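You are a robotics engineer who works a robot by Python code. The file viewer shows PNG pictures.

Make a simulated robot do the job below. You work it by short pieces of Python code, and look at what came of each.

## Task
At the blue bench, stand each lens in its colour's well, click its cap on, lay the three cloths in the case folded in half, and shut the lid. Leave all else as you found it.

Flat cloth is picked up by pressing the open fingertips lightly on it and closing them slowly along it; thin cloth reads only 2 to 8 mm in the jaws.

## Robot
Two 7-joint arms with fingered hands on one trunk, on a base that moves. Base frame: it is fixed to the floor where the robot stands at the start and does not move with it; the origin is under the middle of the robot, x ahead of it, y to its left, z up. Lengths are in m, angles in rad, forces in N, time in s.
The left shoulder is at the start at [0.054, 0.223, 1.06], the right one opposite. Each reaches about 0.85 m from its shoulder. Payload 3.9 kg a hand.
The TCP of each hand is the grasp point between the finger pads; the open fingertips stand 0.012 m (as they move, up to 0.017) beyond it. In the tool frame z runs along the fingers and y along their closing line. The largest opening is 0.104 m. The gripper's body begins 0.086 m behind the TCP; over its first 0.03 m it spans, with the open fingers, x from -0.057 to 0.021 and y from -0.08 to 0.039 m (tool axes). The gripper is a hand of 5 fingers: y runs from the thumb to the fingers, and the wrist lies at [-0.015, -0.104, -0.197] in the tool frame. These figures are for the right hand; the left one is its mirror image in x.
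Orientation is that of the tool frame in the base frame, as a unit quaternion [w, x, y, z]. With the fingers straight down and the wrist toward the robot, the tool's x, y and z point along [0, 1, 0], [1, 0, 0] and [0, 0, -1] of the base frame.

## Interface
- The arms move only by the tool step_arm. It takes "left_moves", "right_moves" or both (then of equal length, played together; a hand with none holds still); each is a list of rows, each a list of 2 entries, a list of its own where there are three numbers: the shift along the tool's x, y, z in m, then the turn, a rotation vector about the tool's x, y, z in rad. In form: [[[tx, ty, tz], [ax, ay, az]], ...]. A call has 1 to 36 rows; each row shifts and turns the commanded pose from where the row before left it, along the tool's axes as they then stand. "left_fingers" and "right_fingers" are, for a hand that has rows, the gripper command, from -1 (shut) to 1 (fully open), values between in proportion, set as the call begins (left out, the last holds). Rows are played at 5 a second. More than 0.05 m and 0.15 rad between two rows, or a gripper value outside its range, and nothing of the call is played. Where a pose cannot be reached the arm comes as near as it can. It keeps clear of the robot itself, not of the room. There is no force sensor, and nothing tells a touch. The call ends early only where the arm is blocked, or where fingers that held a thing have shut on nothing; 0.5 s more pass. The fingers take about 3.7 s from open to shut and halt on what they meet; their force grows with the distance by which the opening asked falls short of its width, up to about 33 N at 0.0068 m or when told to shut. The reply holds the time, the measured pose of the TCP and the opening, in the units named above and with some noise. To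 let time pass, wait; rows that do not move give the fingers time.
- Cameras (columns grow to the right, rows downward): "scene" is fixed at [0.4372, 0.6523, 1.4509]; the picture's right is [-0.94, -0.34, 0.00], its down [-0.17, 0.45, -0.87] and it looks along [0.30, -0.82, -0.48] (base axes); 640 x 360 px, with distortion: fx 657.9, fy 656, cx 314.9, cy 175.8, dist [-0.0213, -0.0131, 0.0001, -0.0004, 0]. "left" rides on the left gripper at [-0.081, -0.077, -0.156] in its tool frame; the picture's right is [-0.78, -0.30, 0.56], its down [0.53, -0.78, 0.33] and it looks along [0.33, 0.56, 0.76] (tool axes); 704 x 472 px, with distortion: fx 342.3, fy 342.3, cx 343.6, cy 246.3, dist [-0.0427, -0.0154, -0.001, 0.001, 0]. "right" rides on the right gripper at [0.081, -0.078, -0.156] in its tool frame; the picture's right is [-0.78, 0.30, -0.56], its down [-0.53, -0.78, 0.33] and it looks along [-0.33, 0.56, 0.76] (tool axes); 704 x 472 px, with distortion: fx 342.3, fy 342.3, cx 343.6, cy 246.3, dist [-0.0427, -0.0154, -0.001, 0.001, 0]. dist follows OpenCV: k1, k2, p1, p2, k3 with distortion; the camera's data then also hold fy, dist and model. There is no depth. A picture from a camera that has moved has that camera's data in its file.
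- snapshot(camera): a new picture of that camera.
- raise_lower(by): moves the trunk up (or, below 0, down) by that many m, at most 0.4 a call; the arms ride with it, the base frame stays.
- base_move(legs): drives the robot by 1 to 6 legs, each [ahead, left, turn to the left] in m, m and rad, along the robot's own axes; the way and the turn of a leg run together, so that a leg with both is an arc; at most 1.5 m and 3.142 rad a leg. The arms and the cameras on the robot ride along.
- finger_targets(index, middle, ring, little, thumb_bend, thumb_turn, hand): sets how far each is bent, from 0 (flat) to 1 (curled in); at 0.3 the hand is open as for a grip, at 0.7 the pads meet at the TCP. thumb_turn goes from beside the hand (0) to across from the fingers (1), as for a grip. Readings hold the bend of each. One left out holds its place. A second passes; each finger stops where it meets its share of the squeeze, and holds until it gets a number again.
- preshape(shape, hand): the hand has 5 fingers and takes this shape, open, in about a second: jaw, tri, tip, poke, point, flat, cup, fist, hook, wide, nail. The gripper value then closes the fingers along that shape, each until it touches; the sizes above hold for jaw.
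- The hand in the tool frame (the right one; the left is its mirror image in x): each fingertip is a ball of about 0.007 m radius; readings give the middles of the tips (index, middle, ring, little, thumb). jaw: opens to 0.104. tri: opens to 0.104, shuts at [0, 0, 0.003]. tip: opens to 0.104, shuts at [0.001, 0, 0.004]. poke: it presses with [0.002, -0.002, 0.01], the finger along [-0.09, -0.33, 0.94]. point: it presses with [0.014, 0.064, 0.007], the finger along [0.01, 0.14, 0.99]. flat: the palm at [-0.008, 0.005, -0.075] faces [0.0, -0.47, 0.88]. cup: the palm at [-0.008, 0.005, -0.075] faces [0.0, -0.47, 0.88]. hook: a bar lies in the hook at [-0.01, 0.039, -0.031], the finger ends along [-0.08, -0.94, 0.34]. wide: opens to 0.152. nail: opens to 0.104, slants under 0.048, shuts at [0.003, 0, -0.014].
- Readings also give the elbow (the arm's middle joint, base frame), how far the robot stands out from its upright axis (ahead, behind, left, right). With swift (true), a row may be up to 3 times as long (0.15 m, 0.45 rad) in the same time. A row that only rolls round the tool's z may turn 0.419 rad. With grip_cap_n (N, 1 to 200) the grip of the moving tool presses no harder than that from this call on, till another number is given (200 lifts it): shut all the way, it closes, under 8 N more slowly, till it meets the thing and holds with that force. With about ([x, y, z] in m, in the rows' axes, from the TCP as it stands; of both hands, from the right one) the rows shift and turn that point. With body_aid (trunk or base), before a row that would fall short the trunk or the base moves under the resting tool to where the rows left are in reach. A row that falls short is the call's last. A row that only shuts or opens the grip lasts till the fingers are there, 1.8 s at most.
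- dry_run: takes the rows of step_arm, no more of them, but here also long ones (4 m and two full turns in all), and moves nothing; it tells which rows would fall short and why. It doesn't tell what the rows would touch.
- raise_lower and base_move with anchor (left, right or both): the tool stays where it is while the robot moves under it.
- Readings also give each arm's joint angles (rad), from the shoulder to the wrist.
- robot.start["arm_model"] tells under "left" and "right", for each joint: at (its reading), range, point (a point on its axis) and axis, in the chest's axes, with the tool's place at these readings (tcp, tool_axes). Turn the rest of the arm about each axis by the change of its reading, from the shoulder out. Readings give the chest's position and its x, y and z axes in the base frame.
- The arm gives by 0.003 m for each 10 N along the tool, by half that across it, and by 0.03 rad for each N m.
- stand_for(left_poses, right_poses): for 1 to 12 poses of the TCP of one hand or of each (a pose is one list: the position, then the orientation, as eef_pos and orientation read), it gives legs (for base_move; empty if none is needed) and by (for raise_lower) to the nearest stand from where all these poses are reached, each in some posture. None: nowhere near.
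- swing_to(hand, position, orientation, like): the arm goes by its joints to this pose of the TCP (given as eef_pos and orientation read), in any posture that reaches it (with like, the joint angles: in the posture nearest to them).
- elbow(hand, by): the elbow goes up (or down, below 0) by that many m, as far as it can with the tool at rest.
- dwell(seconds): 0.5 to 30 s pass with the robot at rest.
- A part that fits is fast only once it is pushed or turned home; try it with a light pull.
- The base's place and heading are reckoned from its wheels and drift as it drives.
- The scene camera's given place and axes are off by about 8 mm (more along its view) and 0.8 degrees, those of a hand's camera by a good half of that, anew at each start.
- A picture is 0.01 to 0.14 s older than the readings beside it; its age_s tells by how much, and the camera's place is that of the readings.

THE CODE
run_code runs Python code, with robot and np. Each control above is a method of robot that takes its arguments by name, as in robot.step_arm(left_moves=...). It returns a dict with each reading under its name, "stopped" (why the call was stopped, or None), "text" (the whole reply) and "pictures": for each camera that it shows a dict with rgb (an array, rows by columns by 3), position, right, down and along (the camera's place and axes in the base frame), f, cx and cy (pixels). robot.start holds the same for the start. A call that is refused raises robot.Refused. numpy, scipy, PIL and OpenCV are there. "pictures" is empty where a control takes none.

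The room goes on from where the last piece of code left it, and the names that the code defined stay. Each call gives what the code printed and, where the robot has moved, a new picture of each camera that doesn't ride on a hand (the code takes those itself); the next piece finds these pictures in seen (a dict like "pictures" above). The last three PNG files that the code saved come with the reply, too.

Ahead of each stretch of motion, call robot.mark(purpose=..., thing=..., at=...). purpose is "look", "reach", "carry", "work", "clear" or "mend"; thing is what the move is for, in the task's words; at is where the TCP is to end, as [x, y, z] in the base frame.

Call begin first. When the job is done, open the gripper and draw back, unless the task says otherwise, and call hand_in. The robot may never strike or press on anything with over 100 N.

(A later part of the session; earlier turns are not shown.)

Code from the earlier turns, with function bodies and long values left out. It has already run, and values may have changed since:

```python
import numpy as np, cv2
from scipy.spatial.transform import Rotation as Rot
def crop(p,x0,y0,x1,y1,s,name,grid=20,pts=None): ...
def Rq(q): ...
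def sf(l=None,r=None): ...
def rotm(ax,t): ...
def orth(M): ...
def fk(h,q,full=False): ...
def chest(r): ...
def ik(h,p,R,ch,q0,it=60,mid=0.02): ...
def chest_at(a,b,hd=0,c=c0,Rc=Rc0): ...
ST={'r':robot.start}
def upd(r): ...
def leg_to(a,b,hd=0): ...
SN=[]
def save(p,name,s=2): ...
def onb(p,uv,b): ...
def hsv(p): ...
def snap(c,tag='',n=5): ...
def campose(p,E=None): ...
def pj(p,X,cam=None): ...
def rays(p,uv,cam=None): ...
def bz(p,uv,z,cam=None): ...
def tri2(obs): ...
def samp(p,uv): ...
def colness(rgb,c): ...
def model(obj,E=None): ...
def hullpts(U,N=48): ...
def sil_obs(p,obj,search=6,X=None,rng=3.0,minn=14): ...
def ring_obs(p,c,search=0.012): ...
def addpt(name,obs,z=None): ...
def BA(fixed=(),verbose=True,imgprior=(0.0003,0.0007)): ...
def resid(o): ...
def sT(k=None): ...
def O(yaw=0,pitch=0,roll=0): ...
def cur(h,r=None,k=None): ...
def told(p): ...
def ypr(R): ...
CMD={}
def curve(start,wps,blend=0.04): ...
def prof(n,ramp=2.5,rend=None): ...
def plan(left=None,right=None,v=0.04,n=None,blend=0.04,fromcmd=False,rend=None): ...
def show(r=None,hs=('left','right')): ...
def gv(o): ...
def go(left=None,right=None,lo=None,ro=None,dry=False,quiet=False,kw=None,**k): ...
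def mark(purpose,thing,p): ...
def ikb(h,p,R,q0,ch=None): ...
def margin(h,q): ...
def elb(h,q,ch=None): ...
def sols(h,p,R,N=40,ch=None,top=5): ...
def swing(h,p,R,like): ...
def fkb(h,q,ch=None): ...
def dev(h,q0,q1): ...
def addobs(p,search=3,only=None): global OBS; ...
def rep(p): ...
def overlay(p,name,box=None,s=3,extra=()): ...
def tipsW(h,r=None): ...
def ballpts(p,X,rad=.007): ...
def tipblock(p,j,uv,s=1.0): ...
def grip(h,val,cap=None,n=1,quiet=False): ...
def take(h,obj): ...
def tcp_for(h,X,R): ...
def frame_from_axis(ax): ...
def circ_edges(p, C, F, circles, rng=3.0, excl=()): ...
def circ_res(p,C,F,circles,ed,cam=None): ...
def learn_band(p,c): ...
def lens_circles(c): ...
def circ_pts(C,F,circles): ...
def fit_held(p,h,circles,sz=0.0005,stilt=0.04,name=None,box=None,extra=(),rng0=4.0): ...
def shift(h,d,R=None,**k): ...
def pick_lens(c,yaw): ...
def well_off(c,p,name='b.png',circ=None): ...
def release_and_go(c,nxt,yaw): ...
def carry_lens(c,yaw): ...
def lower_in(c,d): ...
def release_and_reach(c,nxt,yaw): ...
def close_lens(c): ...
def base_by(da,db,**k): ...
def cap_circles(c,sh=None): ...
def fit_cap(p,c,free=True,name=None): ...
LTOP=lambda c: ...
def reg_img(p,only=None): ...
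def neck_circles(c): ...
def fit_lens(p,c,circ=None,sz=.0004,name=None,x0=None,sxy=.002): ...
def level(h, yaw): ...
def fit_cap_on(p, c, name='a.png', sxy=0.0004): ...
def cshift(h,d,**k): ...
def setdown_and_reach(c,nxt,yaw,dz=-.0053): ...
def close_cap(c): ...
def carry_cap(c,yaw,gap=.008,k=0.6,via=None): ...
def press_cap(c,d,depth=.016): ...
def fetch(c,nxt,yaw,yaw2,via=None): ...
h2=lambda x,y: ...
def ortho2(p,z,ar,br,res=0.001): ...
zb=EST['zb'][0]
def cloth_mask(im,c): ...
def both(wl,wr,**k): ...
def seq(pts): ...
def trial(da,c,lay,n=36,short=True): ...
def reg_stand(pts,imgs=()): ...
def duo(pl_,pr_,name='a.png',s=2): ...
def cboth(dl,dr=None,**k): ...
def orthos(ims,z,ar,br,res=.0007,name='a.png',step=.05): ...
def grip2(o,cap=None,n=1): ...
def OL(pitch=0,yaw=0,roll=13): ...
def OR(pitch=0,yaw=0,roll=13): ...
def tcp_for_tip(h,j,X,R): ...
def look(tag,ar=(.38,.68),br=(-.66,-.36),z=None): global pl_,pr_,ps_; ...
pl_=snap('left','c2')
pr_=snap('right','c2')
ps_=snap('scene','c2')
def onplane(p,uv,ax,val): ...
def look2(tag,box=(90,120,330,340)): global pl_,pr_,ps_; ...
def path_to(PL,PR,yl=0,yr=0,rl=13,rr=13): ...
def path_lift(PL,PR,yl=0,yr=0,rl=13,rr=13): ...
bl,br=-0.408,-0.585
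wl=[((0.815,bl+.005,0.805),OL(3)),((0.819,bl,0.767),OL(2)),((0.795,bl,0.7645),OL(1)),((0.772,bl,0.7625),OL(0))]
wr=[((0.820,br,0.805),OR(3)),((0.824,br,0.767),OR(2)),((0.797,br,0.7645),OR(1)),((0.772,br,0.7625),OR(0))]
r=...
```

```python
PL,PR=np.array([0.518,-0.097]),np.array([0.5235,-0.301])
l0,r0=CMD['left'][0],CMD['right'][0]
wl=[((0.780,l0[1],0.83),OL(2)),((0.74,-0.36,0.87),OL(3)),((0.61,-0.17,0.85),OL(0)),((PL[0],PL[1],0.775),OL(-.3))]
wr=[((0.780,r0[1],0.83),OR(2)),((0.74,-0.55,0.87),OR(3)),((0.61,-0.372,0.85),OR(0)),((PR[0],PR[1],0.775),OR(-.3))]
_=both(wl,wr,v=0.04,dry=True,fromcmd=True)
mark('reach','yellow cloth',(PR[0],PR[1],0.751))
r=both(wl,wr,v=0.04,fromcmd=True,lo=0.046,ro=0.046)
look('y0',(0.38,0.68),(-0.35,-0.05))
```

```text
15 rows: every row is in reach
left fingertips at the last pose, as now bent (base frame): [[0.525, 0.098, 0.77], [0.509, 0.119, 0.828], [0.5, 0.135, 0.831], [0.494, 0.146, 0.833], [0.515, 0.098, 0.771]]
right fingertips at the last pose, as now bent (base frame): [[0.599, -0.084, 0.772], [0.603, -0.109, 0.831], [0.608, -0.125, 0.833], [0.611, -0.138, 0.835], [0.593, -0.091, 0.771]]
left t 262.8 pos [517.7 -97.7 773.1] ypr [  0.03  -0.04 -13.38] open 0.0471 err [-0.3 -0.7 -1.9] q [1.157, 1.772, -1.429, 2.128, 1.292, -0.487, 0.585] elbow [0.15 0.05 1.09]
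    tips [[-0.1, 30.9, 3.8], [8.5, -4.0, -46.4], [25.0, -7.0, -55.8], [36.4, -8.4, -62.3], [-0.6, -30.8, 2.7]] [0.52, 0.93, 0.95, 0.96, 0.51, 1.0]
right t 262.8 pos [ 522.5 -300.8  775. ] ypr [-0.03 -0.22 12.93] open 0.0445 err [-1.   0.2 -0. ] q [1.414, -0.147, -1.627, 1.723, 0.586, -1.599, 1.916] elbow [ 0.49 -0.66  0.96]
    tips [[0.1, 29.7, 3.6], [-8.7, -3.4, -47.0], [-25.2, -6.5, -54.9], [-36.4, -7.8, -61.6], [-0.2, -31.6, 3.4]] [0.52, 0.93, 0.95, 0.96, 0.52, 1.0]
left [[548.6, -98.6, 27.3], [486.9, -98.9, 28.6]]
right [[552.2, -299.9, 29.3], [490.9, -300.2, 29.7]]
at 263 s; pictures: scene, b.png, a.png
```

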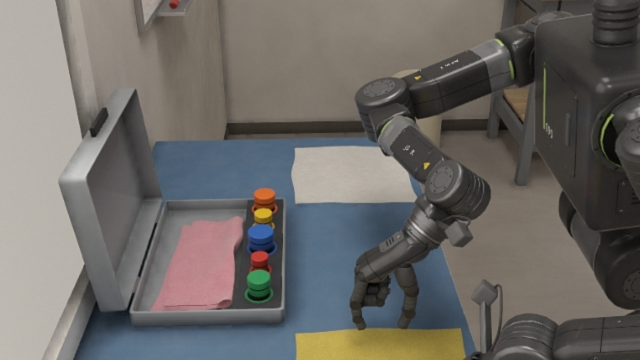

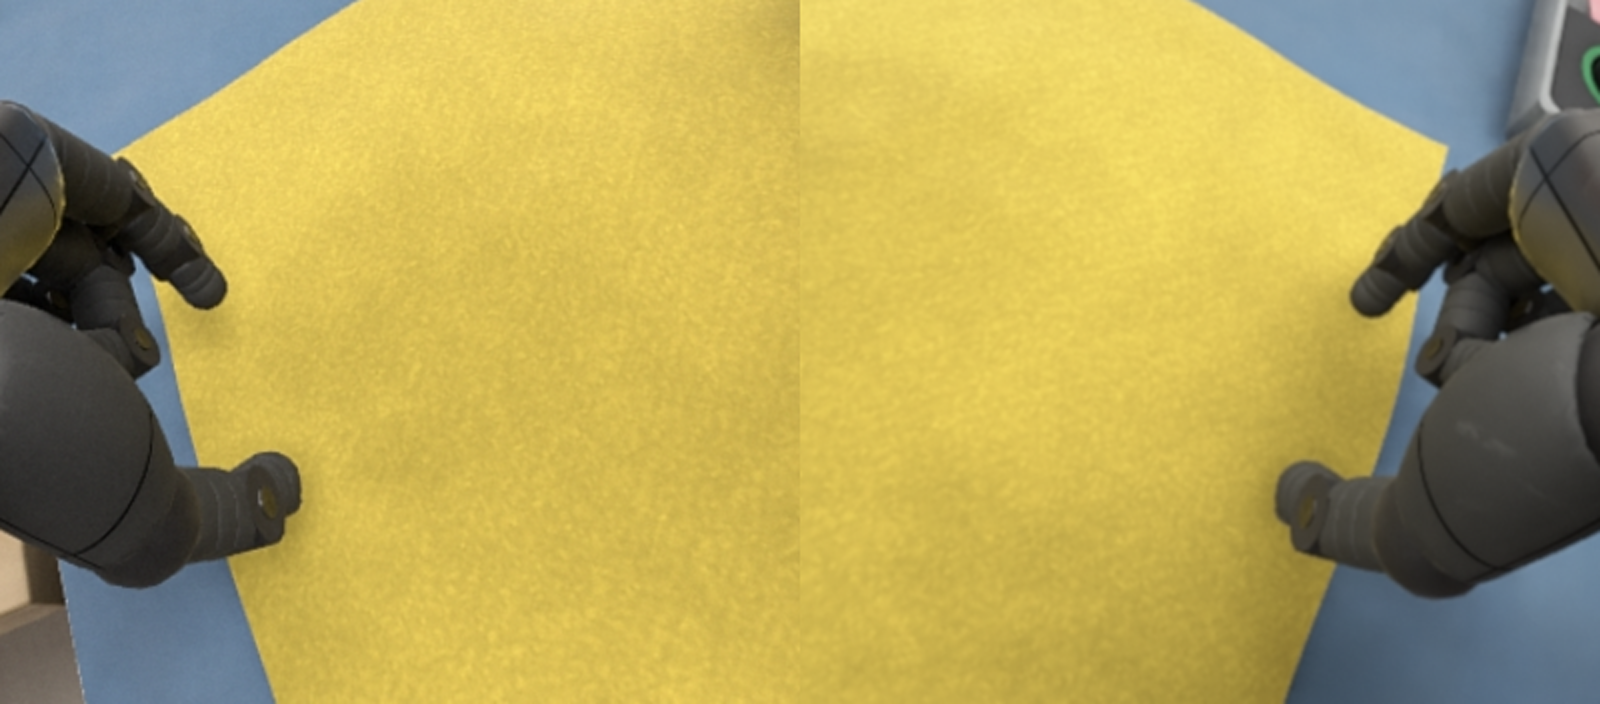

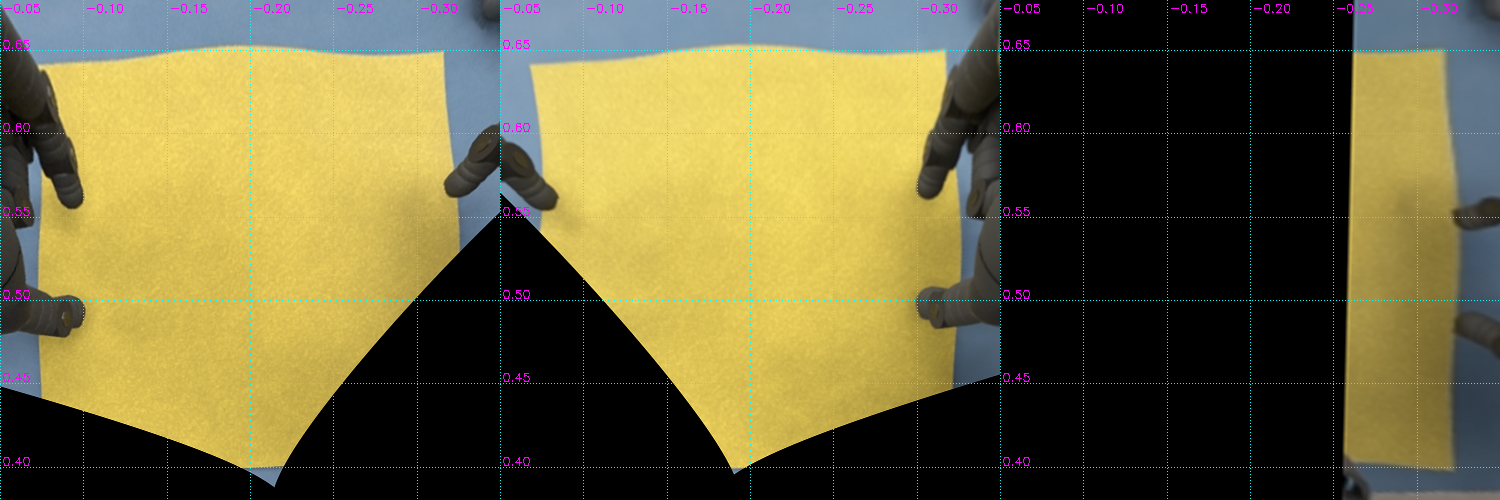

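```python
PL,PR=np.array([0.518,-0.097]),np.array([0.5235,-0.301])
r=both([((PL[0],PL[1],zb+0.0098),OL(-.3))],[((PR[0],PR[1],zb+0.0088),OR(-.3))],v=0.009,fromcmd=True,rend=3)
for h in('left','right'):print(h,np.round((tipsW(h)[[0,4]]-[0,0,zb])*1000,1).tolist())
y1=[snap(c,'y1') for c in('left','right','scene')]
```

```text
left t 264.2 pos [518.1 -98.3 752. ] ypr [  0.05   0.12 -13.41] open 0.0475 err [ 0.1 -1.3  0.1] q [1.133, 1.738, -1.475, 2.1, 1.206, -0.431, 0.642] elbow [0.16 0.05 1.08]
    tips [[-0.1, 30.9, 3.8], [8.5, -4.0, -46.4], [25.0, -7.0, -55.8], [36.4, -8.4, -62.3], [-0.6, -30.8, 2.7]] [0.52, 0.93, 0.95, 0.96, 0.51, 1.0]
right t 264.2 pos [ 522.8 -301.4  752.6] ypr [-0.06  0.04 12.97] open 0.0452 err [-0.7 -0.4  1.7] q [1.325, -0.138, -1.625, 1.698, 0.499, -1.588, 1.88] elbow [ 0.48 -0.66  0.93]
    tips [[0.1, 29.7, 3.6], [-8.7, -3.4, -47.0], [-25.2, -6.5, -54.9], [-36.4, -7.8, -61.6], [-0.2, -31.6, 3.4]] [0.52, 0.93, 0.95, 0.96, 0.52, 1.0]
left [[549.0, -99.2, 6.3], [487.3, -99.5, 7.4]]
right [[552.5, -300.5, 7.0], [491.2, -300.8, 7.1]]
at 264 s; pictures: scene
```

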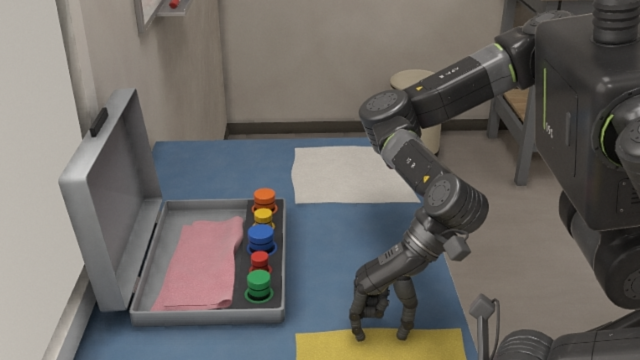

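```python
Z=[[0,0,0],[0,0,0]]
R0=CMD['right'][1];R1=OR(-1.3)
rowR=[[0,0,0],Rot.from_matrix(R0.T@R1).as_rotvec().tolist()]
r=upd(robot.step_arm(left_moves=[Z]*3,right_moves=[rowR,Z,Z],left_fingers=-1,right_fingers=-1,grip_cap_n=3))
CMD['right']=(CMD['right'][0],R1);show(r)
look('y2',(0.38,0.68),(-0.35,-0.05))
```

```text
Traceback (most recent call last):
  File "code99", line 4, in <module>
    r=upd(robot.step_arm(left_moves=[Z]*3,right_moves=[rowR,Z,Z],left_fingers=-1,right_fingers=-1,grip_cap_n=3))
          ~~~~~~~~~~~~~~^^^^^^^^^^^^^^^^^^^^^^^^^^^^^^^^^^^^^^^^^^^^^^^^^^^^^^^^^^^^^^^^^^^^^^^^^^^^^^^^^^^^^^^
Refused: row 1 steps farther than a row can; nothing moved
at 264 s; pictures: scene
```

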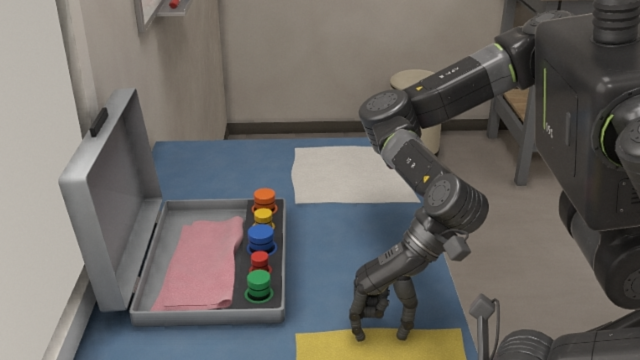

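```python
print(rowR,Z); print(np.round(R0,3)); print(np.round(R1,3)); print(np.round(cur('right')[1],3))
```

```text
[[0, 0, 0], [0.021701040518313734, 0.22689341957907877, 0.006432568527795119]] [[0, 0, 0], [0, 0, 0]]
[[ 0.001  1.    -0.005]
 [ 0.974  0.     0.225]
 [ 0.225 -0.005 -0.974]]
[[ 0.011  1.    -0.025]
 [ 0.899  0.001  0.438]
 [ 0.438 -0.028 -0.898]]
[[ 0.001  1.     0.001]
 [ 0.975 -0.001  0.224]
 [ 0.224  0.001 -0.975]]
at 264 s; pictures: none, as the robot has not moved
```

```python
import types
def names(c):
    s=set(c.co_names)
    for k in c.co_consts:
        if isinstance(k,types.CodeType):s|=names(k)
    return s
used={}
for k,v in list(globals().items()):
    if isinstance(v,types.FunctionType) and v.__globals__ is globals():
        for n_ in names(v.__code__):
            if n_ in globals() and not isinstance(globals()[n_],(types.FunctionType,types.ModuleType,type)):used.setdefault(n_,[]).append(k)
for k,v in used.items():print(k,v)
```

```text
T ['Rof', 'Bn', 'chest', 'ik', 'campose', 'rays', 'BA', 'resid', 'O', 'cur', 'told', 'ypr', 'curve', 'plan', 'ikb', 'swing', 'fkb', 'tipsW', 'tipblock', 'take', 'circ_edges', 'circ_res', 'circ_pts', 'fit_held', 'base_by', 'fit_lens', 'carry_cap', 'fit_cap_on', 'setdown_and_reach', 'fetch', 'trial']
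RB ['W', 'Bn', 'ori', 'campose', 'O', 'cur', 'told', 'ikb', 'swing', 'fkb', 'tipblock', 'base_by']
R0 ['ori', 'ypr']
robot ['sf', 'snap', 'go', 'mark', 'swing', 'grip', 'base_by', 'trial', 'grip2']
MD ['fk', 'ik', 'margin', 'sols']
r_ ['ik', 'hullpts', 'curve', 'plan', 'take', 'learn_band', 'fit_held', 'pick_lens', 'carry_lens', 'well_off', 'release_and_go', 'release_and_reach', 'fit_cap', 'reg_img', 'fit_lens', 'carry_cap', 'fit_cap_on', 'setdown_and_reach', 'fetch', 'trial', 'reg_stand']
TH ['chest_at', 'leg_to', 'base_by']
ST ['upd', 'leg_to', 'snap', 'cur', 'show', 'ikb', 'elb', 'fkb', 'tipsW', 'f', 'base_by', 'tcp_for_tip']
SN ['snap', 'BA', 'resid']
STAND ['snap', 'sT', 'base_by', 'reg_stand']
EST ['campose', 'ring_obs', 'model', 'addpt', 'BA', 'sT', 'take', 'learn_band', 'lens_circles', 'pick_lens', 'carry_lens', 'well_off', 'lower_in', 'release_and_go', 'release_and_reach', 'base_by', 'cap_circles', 'fit_cap', 'LTOP', 'reg_img', 'neck_circles', 'fit_lens', 'carry_cap', 'fit_cap_on', 'setdown_and_reach', 'press_cap', 'fetch', 'reg_stand']
CS ['ring_obs', 'model', 'ballpts', 'circ_edges', 'circ_res', 'circ_pts']
PTS ['addpt', 'BA']
EXTRA ['BA']
OBS ['BA', 'rep', 'addobs', 'well_off', 'reg_img']
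CMD ['plan', 'show', 'go', 'swing', 'f', 'base_by', 'cshift', 'press_cap', 'cboth', 'path_to']
COL ['addobs', 'overlay', 'carry_lens', 'well_off', 'release_and_go', 'release_and_reach', 'reg_img', 'reg_stand']
GONE ['addobs', 'overlay', 'pick_lens', 'close_lens', 'close_cap']
HELD ['take', 'tcp_for', 'fit_held', 'lower_in', 'level', 'fit_cap_on']
BAND ['learn_band', 'lens_circles', 'neck_circles']
NAME ['pick_lens', 'carry_lens', 'release_and_go', 'release_and_reach', 'carry_cap', 'setdown_and_reach', 'press_cap']
LP ['carry_cap', 'fit_cap_on', 'press_cap']
PULL ['press_cap', 'fetch']
gl ['seq']
gr ['seq']
zb ['trial', 'look']
pR ['trial']
CL ['trial']
pL ['trial']
pl_ ['look', 'look2']
pr_ ['look', 'look2']
ps_ ['look', 'look2']
at 264 s; pictures: none, as the robot has not moved
```

```python
R0=np.array([[0,1,0],[1,0,0],[0,0,-1.]])
print(ypr(cur('right')[1]),np.abs(OR(-.3)-CMD['right'][1]).max())
assert np.abs(OR(-.3)-CMD['right'][1]).max()<1e-6
ZR=[[0,0,0],[0,0,0]]
Rn=OR(-1.3)
rowR=[[0,0,0],Rot.from_matrix(CMD['right'][1].T@Rn).as_rotvec().tolist()];print(rowR)
r=upd(robot.step_arm(left_moves=[ZR]*3,right_moves=[rowR,ZR,ZR],left_fingers=-1,right_fingers=-1,grip_cap_n=3))
CMD['right']=(CMD['right'][0],Rn);show(r)
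look('y2',(0.38,0.68),(-0.35,-0.05))
```

```text
[-0.06  0.04 12.97] 2.220446049250313e-16
[[0, 0, 0], [0.01700596576337284, 1.7104157628460292e-17, 0.003926136554133198]]
left t 265.2 pos [518.3 -98.5 752.3] ypr [  0.05   0.12 -13.41] open 0.0395 err [ 0.3 -1.5  0.4] q [1.133, 1.738, -1.473, 2.1, 1.208, -0.431, 0.641] elbow [0.16 0.05 1.08]
    tips [[-0.3, 25.2, 3.9], [8.5, -4.0, -46.4], [25.0, -7.0, -55.8], [36.4, -8.4, -62.3], [-0.6, -30.8, 2.7]] [0.56, 0.93, 0.95, 0.96, 0.53, 1.0]
right t 265.2 pos [ 523.7 -301.6  752.7] ypr [ 0.01 -0.6  13.08] open 0.0338 err [ 0.2 -0.6  1.8] q [1.325, -0.136, -1.618, 1.693, 0.508, -1.585, 1.873] elbow [ 0.48 -0.66  0.93]
    tips [[0.9, 28.2, 3.9], [-8.7, -3.4, -47.0], [-25.2, -6.5, -54.9], [-36.4, -7.8, -61.6], [-0.1, -20.7, 2.8]] [0.53, 0.93, 0.95, 0.96, 0.6, 1.0]
left [[543.5, -99.6, 6.5], [487.5, -99.7, 7.7]]
right [[551.9, -299.8, 6.7], [503.0, -301.1, 8.1]]
at 267 s; pictures: scene, b.png, a.png
```

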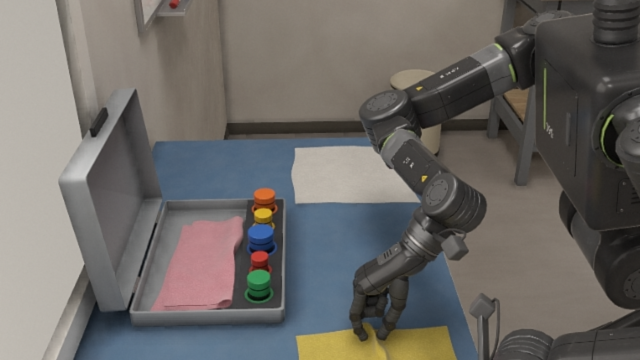

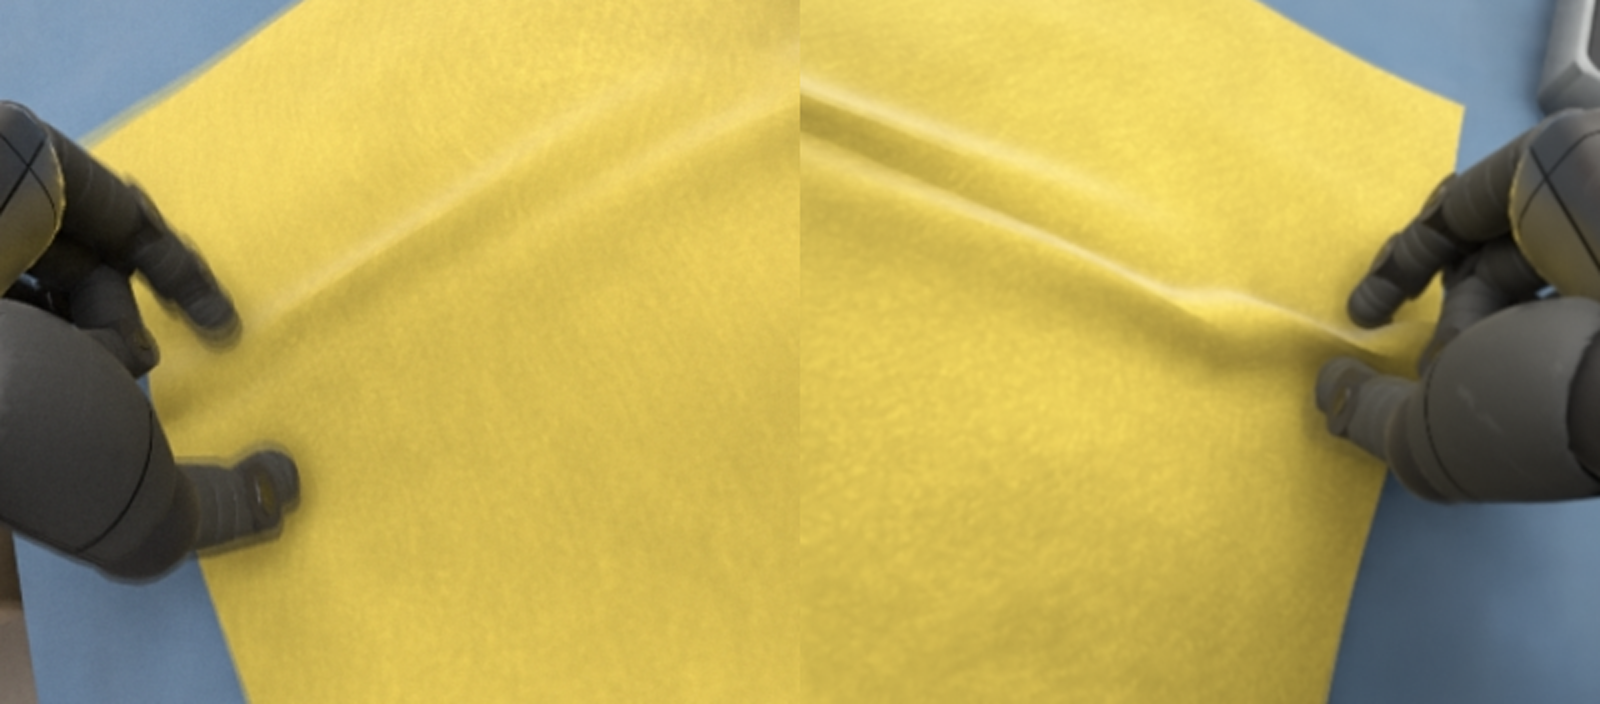

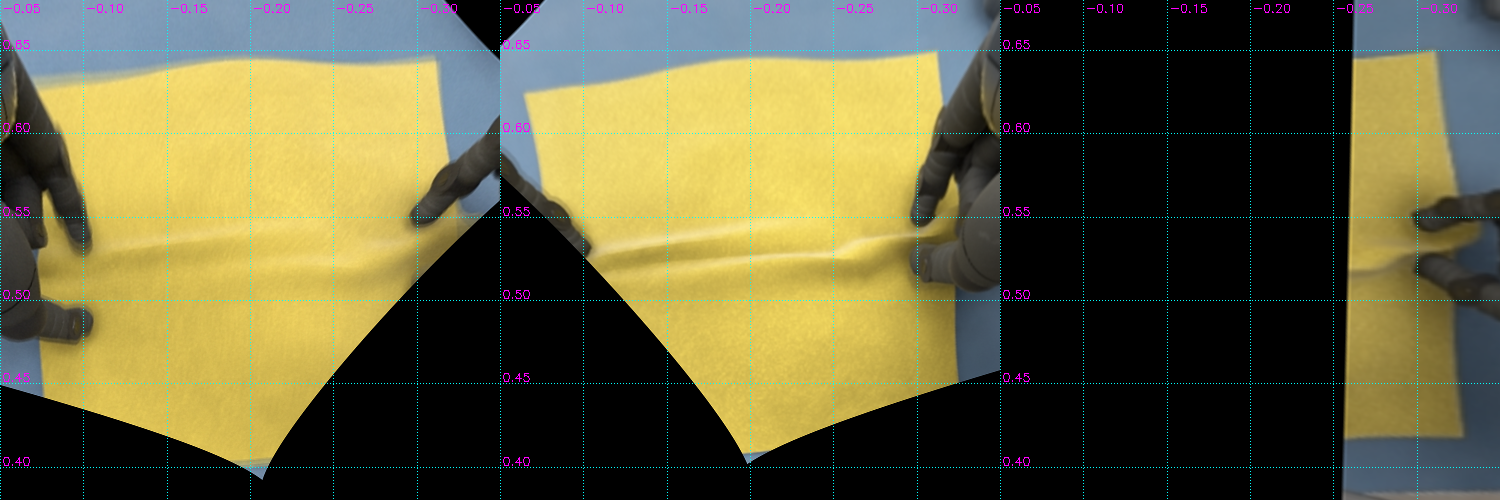

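```python
r=grip2(0,cap=3,n=1)
look('y3',(0.38,0.68),(-0.35,-0.05))
```

```text
left t 267.7 pos [516.5 -98.3 752.2] ypr [  0.16  -0.31 -13.41] open 0.0198 err [-1.5 -1.3  0.3] q [1.133, 1.74, -1.471, 2.101, 1.215, -0.438, 0.635] elbow [0.16 0.05 1.08]
    tips [[-0.9, 10.1, 2.9], [7.9, -4.3, -53.0], [25.6, -5.9, -60.4], [36.4, -6.6, -66.9], [-1.4, -24.2, 3.4]] [0.68, 0.97, 0.98, 0.99, 0.58, 1.0]
right t 267.7 pos [ 523.3 -301.4  752.4] ypr [ 0.02 -0.69 13.02] open 0.0179 err [-0.2 -0.4  1.5] q [1.323, -0.136, -1.618, 1.693, 0.51, -1.583, 1.871] elbow [ 0.48 -0.66  0.93]
    tips [[-0.1, 25.3, 4.1], [-8.3, -2.8, -52.3], [-25.7, -6.0, -60.1], [-35.3, -7.8, -65.9], [-0.1, -0.6, 0.5]] [0.56, 0.97, 0.98, 1.0, 0.73, 1.0]
left [[526.6, -99.8, 7.4], [492.3, -100.5, 7.3]]
right [[548.6, -300.6, 6.0], [522.7, -301.4, 9.8]]
at 268 s; pictures: scene, b.png, a.png
```

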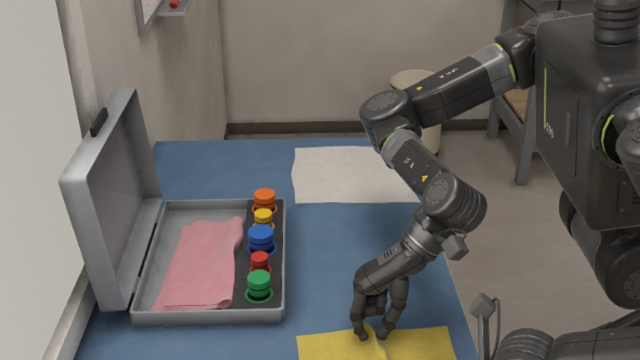

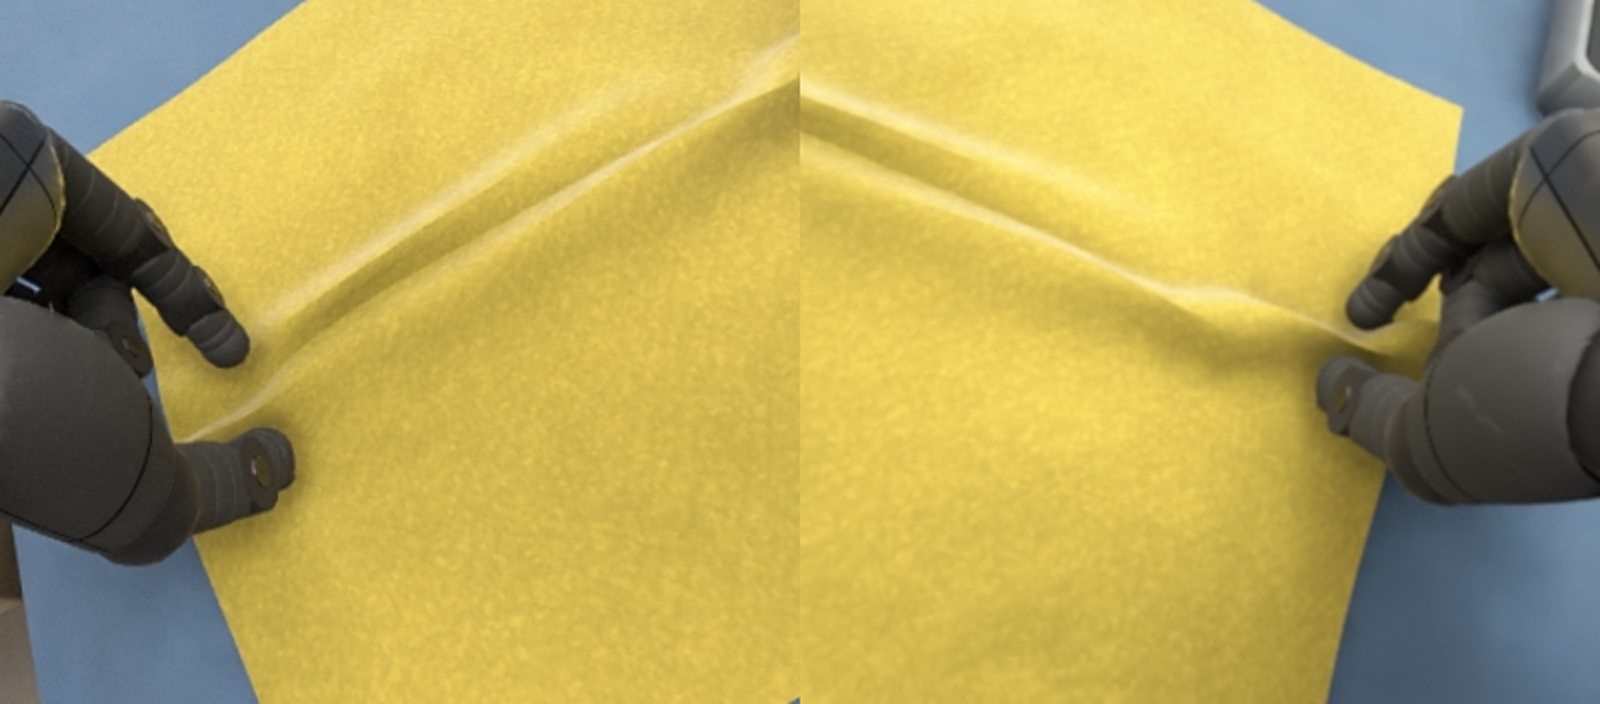

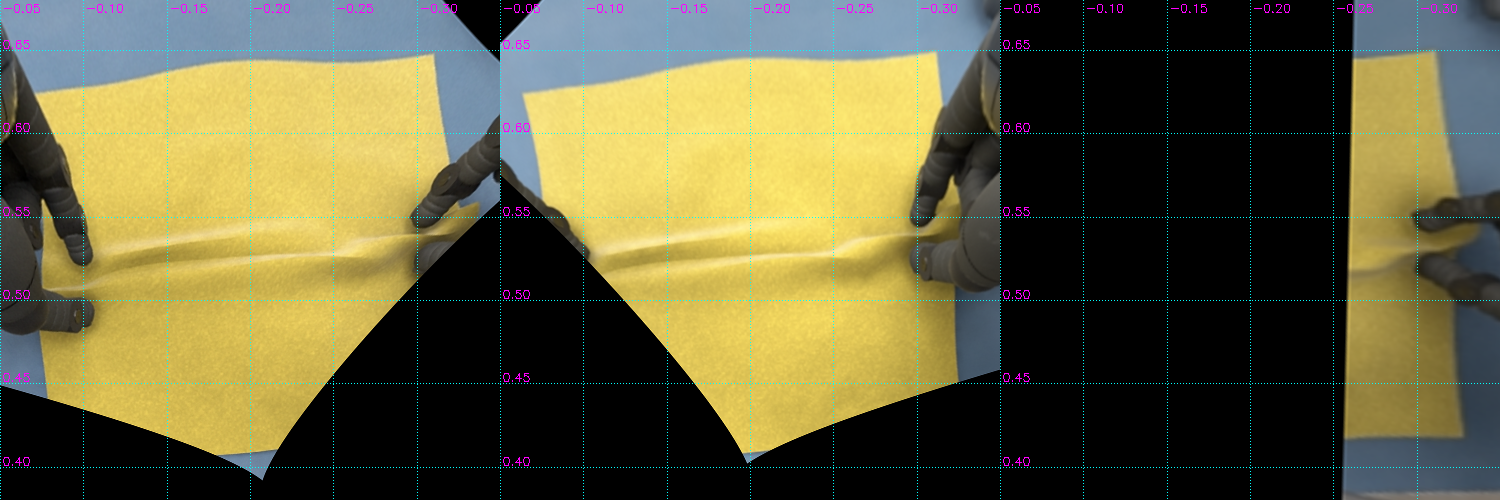

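```python
r=grip2(0,cap=7,n=2)
look('y4',(0.38,0.68),(-0.35,-0.05))
```

```text
left t 268.8 pos [518.1 -98.6 751.1] ypr [  0.03  -0.04 -13.38] open 0.0118 err [ 0.1 -1.6 -0.8] q [1.131, 1.737, -1.477, 2.1, 1.204, -0.431, 0.644] elbow [0.16 0.05 1.08]
    tips [[-1.3, 3.5, 1.9], [7.9, -3.5, -56.6], [24.9, -4.5, -65.5], [38.1, -4.9, -70.0], [-1.1, -13.4, 2.1]] [0.71, 1.0, 1.0, 1.0, 0.63, 1.0]
right t 268.8 pos [ 523.5 -301.9  751.5] ypr [ 0.04 -0.88 12.89] open 0.016 err [-0.  -0.9  0.6] q [1.323, -0.136, -1.618, 1.693, 0.511, -1.583, 1.871] elbow [ 0.48 -0.66  0.93]
    tips [[0.7, 21.2, 3.2], [-7.8, -1.4, -57.2], [-25.1, -4.6, -65.1], [-37.2, -5.9, -69.6], [1.3, 2.3, -0.8]] [0.6, 1.0, 1.0, 1.0, 0.71, 1.0]
left [[521.6, -100.3, 7.5], [504.7, -100.1, 7.2]]
right [[544.6, -300.5, 6.1], [525.8, -300.8, 10.5]]
at 269 s; pictures: scene, b.png, a.png
```

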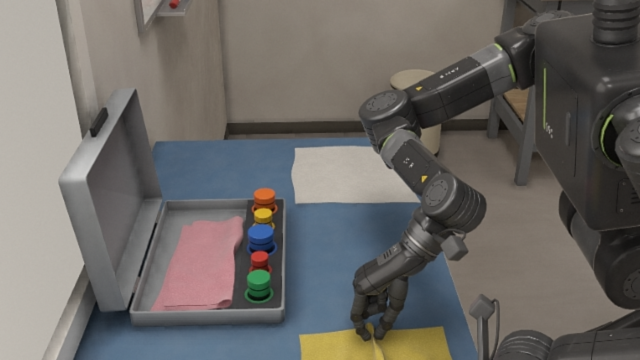

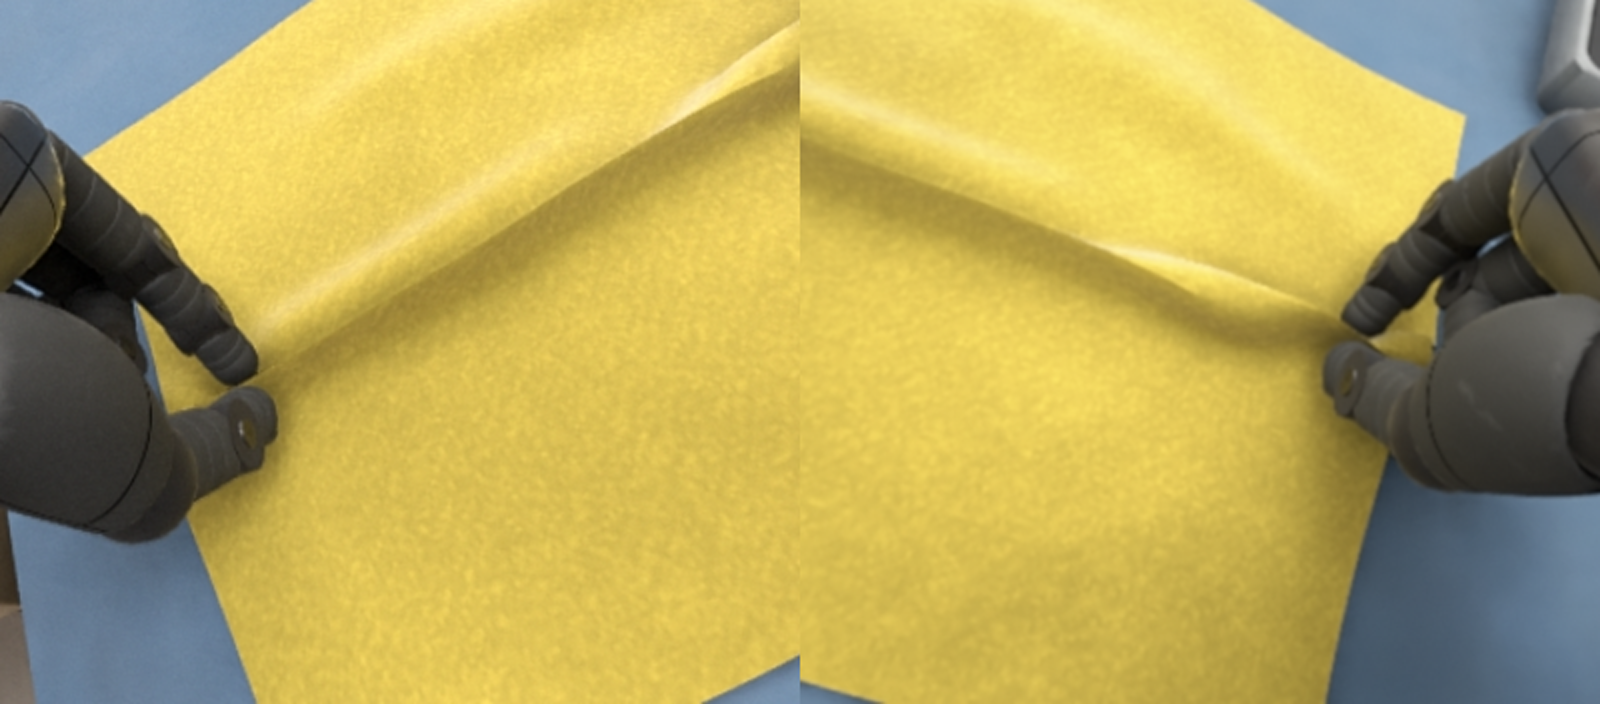

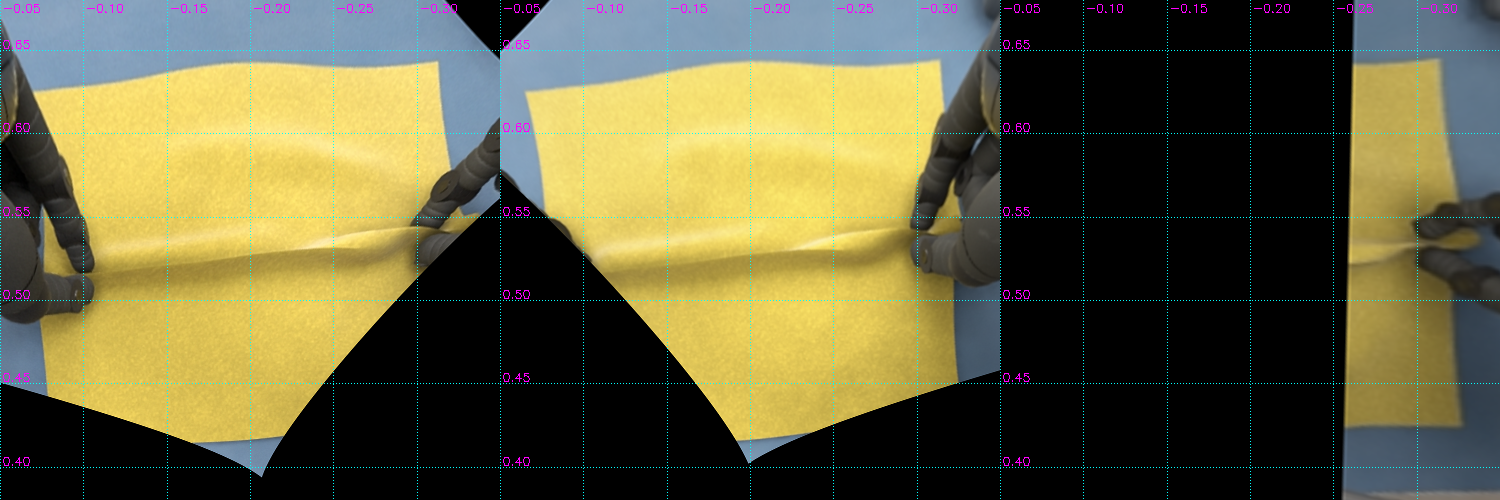

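```python
r=grip2(0,cap=12,n=1)
if not r['stopped']:
    mark('carry','yellow cloth',CMD['right'][0]+np.array([0,0,0.03]))
    r=cboth([0.006,0,0.03],[-0.002,0,0.03],v=0.008)
look('y5',(0.38,0.68),(-0.35,-0.05))
```

```text
left t 269.9 pos [517.2 -98.3 751.3] ypr [  0.03  -0.04 -13.38] open 0.0049 err [-0.8 -1.3 -0.6] q [1.131, 1.738, -1.477, 2.101, 1.206, -0.431, 0.642] elbow [0.16 0.05 1.08]
    tips [[-10.0, -1.4, 2.3], [8.2, -2.0, -58.0], [25.3, -3.6, -64.5], [38.1, -4.9, -70.0], [-0.2, -10.2, 1.4]] [0.72, 1.0, 1.0, 1.0, 0.65, 1.0]
right t 269.9 pos [ 522.8 -301.4  751.6] ypr [ 0.05 -0.94 12.99] open 0.0125 err [-0.7 -0.4  0.7] q [1.323, -0.136, -1.618, 1.693, 0.511, -1.583, 1.871] elbow [ 0.48 -0.66  0.93]
    tips [[0.8, 18.3, 3.0], [-7.4, -2.3, -58.8], [-25.5, -4.4, -65.1], [-37.1, -5.2, -70.0], [-0.3, 3.8, 0.2]] [0.61, 1.0, 1.0, 1.0, 0.7, 1.0]
left t 271.6 pos [524.1 -98.2 779.8] ypr [  0.03  -0.04 -13.38] open 0.0 err [ 0.1 -1.2 -2.1] q [1.23, 1.756, -1.468, 2.117, 1.309, -0.525, 0.571] elbow [0.15 0.05 1.08]
    tips [[-3.0, -3.4, 1.9], [8.2, -2.0, -58.0], [25.4, -4.9, -65.4], [38.1, -4.9, -70.0], [4.5, -12.3, 2.8]] [0.72, 1.0, 1.0, 1.0, 0.67, 1.0]
right t 271.6 pos [ 520.5 -300.9  781.1] ypr [ 0.06 -1.04 12.92] open 0.0053 err [-1.   0.1  0.2] q [1.356, -0.145, -1.564, 1.726, 0.553, -1.641, 1.855] elbow [ 0.48 -0.66  0.95]
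    tips [[-0.2, 19.1, 3.5], [-9.6, -1.1, -58.5], [-25.5, -4.4, -65.1], [-37.1, -5.2, -70.0], [0.5, 5.1, 2.4]] [0.61, 1.0, 1.0, 1.0, 0.7, 1.0]
left [[520.7, -101.6, 36.6], [511.8, -94.5, 34.0]]
right [[539.6, -300.3, 35.2], [525.6, -299.9, 36.7]]
at 273 s; pictures: scene, b.png, a.png
```

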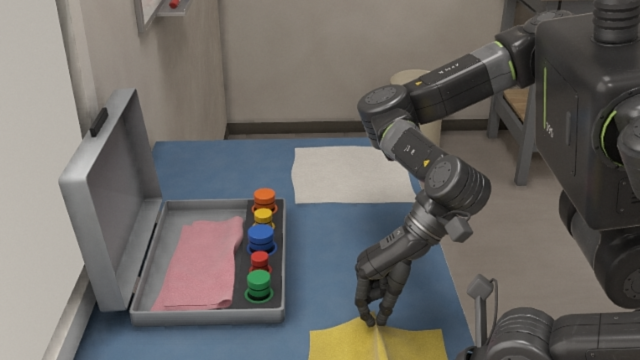

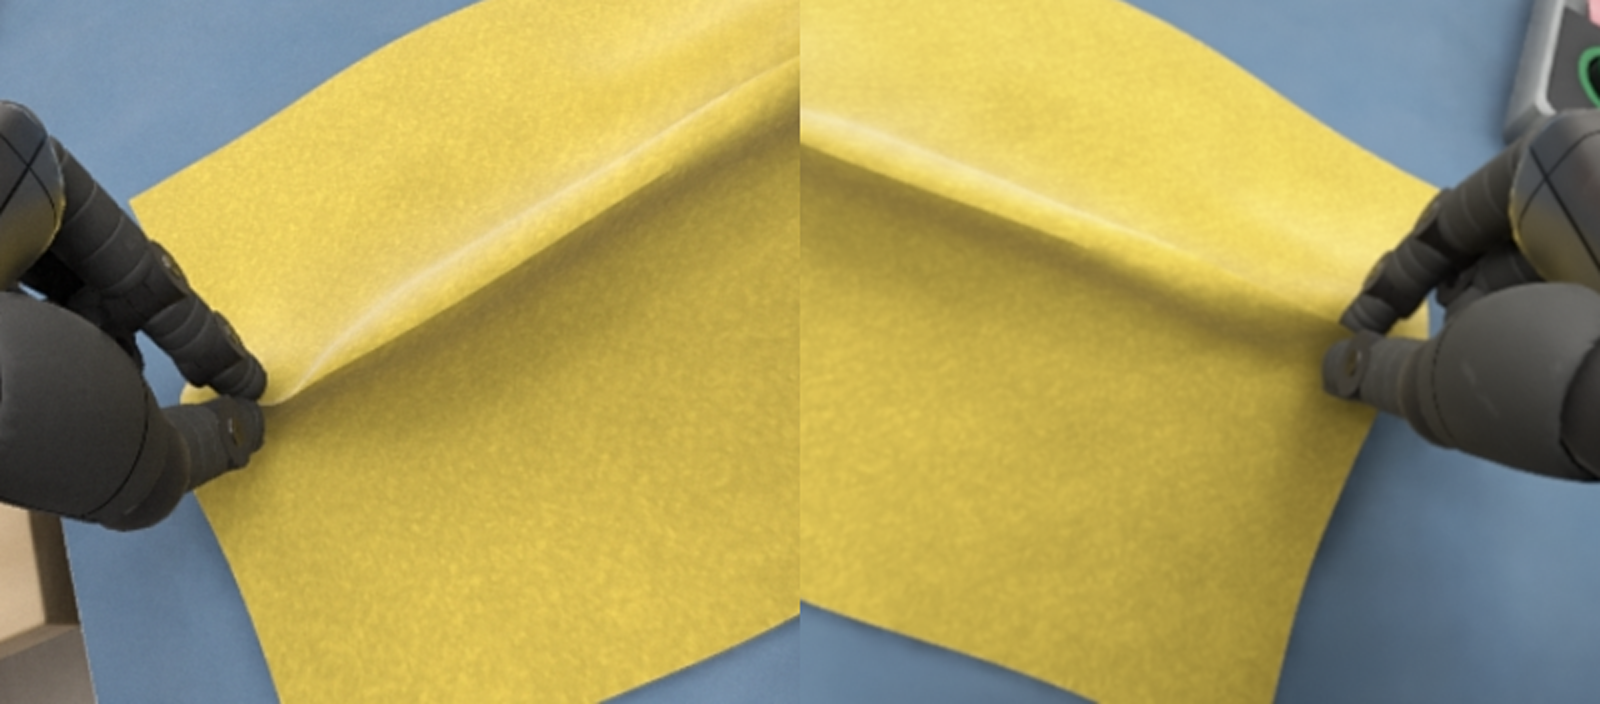

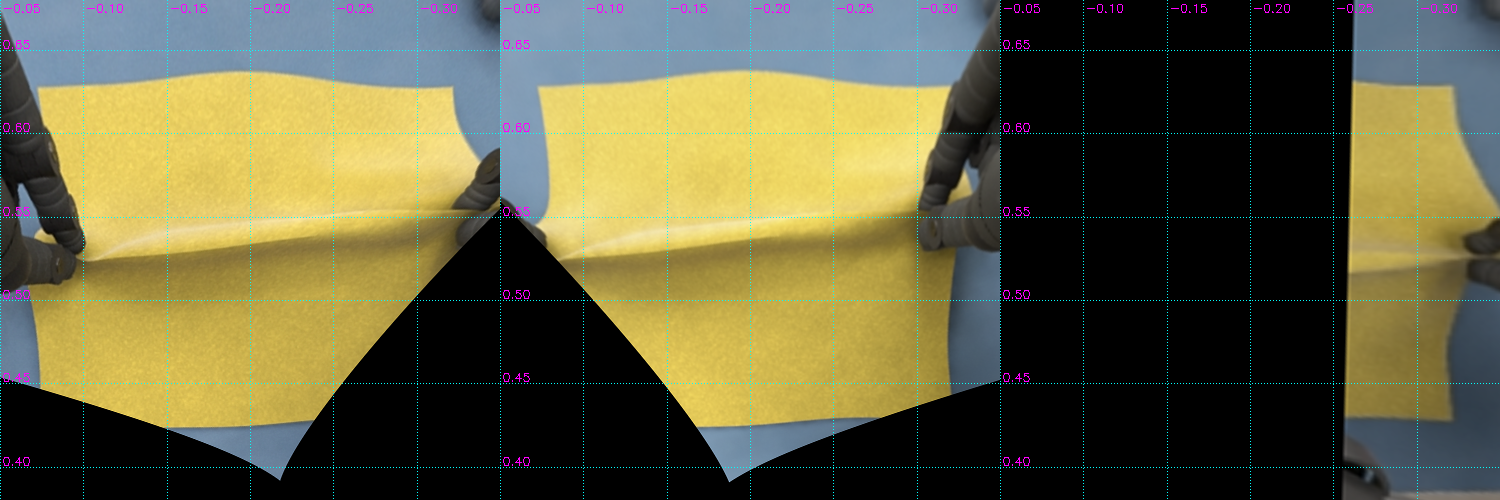

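```python
def pinch_off(h):
    t=np.array(ST['r'][h+'_fingertips']);o=(t[0]+t[4])/2;return np.array([o[0],o[1],0.])
def pair(W_,sep,dz=(0,0)):
    ol,or_=pinch_off('left'),pinch_off('right');wl=[];wr=[]
    for (a,b,z),pt in W_:
        Rl,Rr=OL(pt),OR(pt)
        wl.append((np.array([a,b+sep/2,z+dz[0]])-Rl@ol,Rl));wr.append((np.array([a,b-sep/2,z+dz[1]])-Rr@or_,Rr))
    return wl,wr
SEP=0.2025;cb=-0.199
WY=[((0.535,cb,0.83),0),((0.56,cb-.005,0.875),0),((0.595,cb-.06,0.925),3),((0.64,-0.42,0.962),8),((0.70,-0.497,0.965),13),((0.78,-0.499,0.962),20),((0.85,-0.499,0.94),28),((0.872,-0.499,0.90),30)]
wl,wr=pair(WY,SEP)
print(pinch_off('left'),pinch_off('right'))
_=both(wl,wr,v=0.026,fromcmd=True,dry=True,rend=5)
```

```text
[ 0.00075 -0.00785  0.     ] [0.00015 0.0121  0.     ]
29 rows: every row is in reach
left fingertips at the last pose, as now bent (base frame): [[0.963, -0.053, 0.902], [0.929, -0.04, 0.95], [0.918, -0.025, 0.952], [0.912, -0.013, 0.953], [0.954, -0.049, 0.895]]
right fingertips at the last pose, as now bent (base frame): [[1.036, -0.236, 0.902], [1.001, -0.274, 0.943], [1.004, -0.291, 0.943], [1.007, -0.304, 0.944], [1.024, -0.241, 0.896]]
at 273 s; pictures: scene
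```

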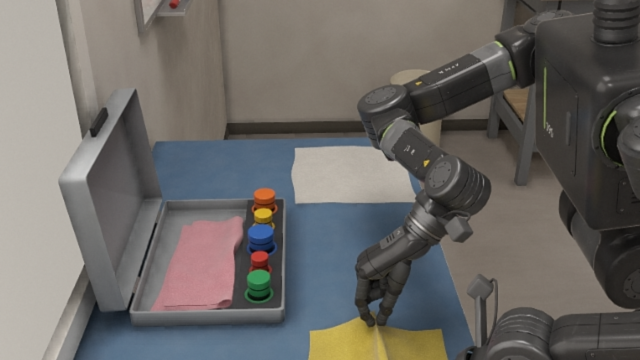

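```python
WY=[((0.535,cb,0.83),0),((0.56,cb-.005,0.875),0),((0.59,cb-.06,0.92),3),((0.615,-0.42,0.945),6),((0.63,-0.495,0.955),8)]
wl,wr=pair(WY,SEP-0.005)
mark('carry','yellow cloth',wr[-1][0])
r=both(wl,wr,v=0.019,fromcmd=True,rend=4)
look2('y6',(240,120,400,300))
```

```text
left t 279.3 pos [ 637.  -397.4  956.3] ypr [ -0.01   7.99 -13.09] open 0.0 err [-0.7 -0.4  0. ] q [1.597, 0.787, -1.175, 2.157, 0.944, -1.477, 1.358] elbow [ 0.43 -0.06  1.04]
    tips [[-3.0, -3.4, 1.9], [7.6, -2.9, -56.5], [25.4, -4.9, -65.4], [38.1, -4.9, -70.0], [2.9, -12.0, 4.0]] [0.72, 1.0, 1.0, 1.0, 0.67, 1.0]
right t 279.3 pos [ 616.6 -593.6  954.1] ypr [ 0.07  8.18 12.96] open 0.0057 err [-1.5  0.3  0.8] q [1.763, 0.794, -1.372, 2.213, 0.977, -1.405, 1.485] elbow [ 0.42 -0.94  1.07]
    tips [[-0.1, 18.4, 3.5], [-9.6, -1.1, -58.5], [-25.5, -4.4, -65.1], [-37.1, -5.2, -70.0], [-0.4, 4.1, 1.6]] [0.61, 1.0, 1.0, 1.0, 0.7, 1.0]
at 280 s; pictures: scene, b.png, a.png
```

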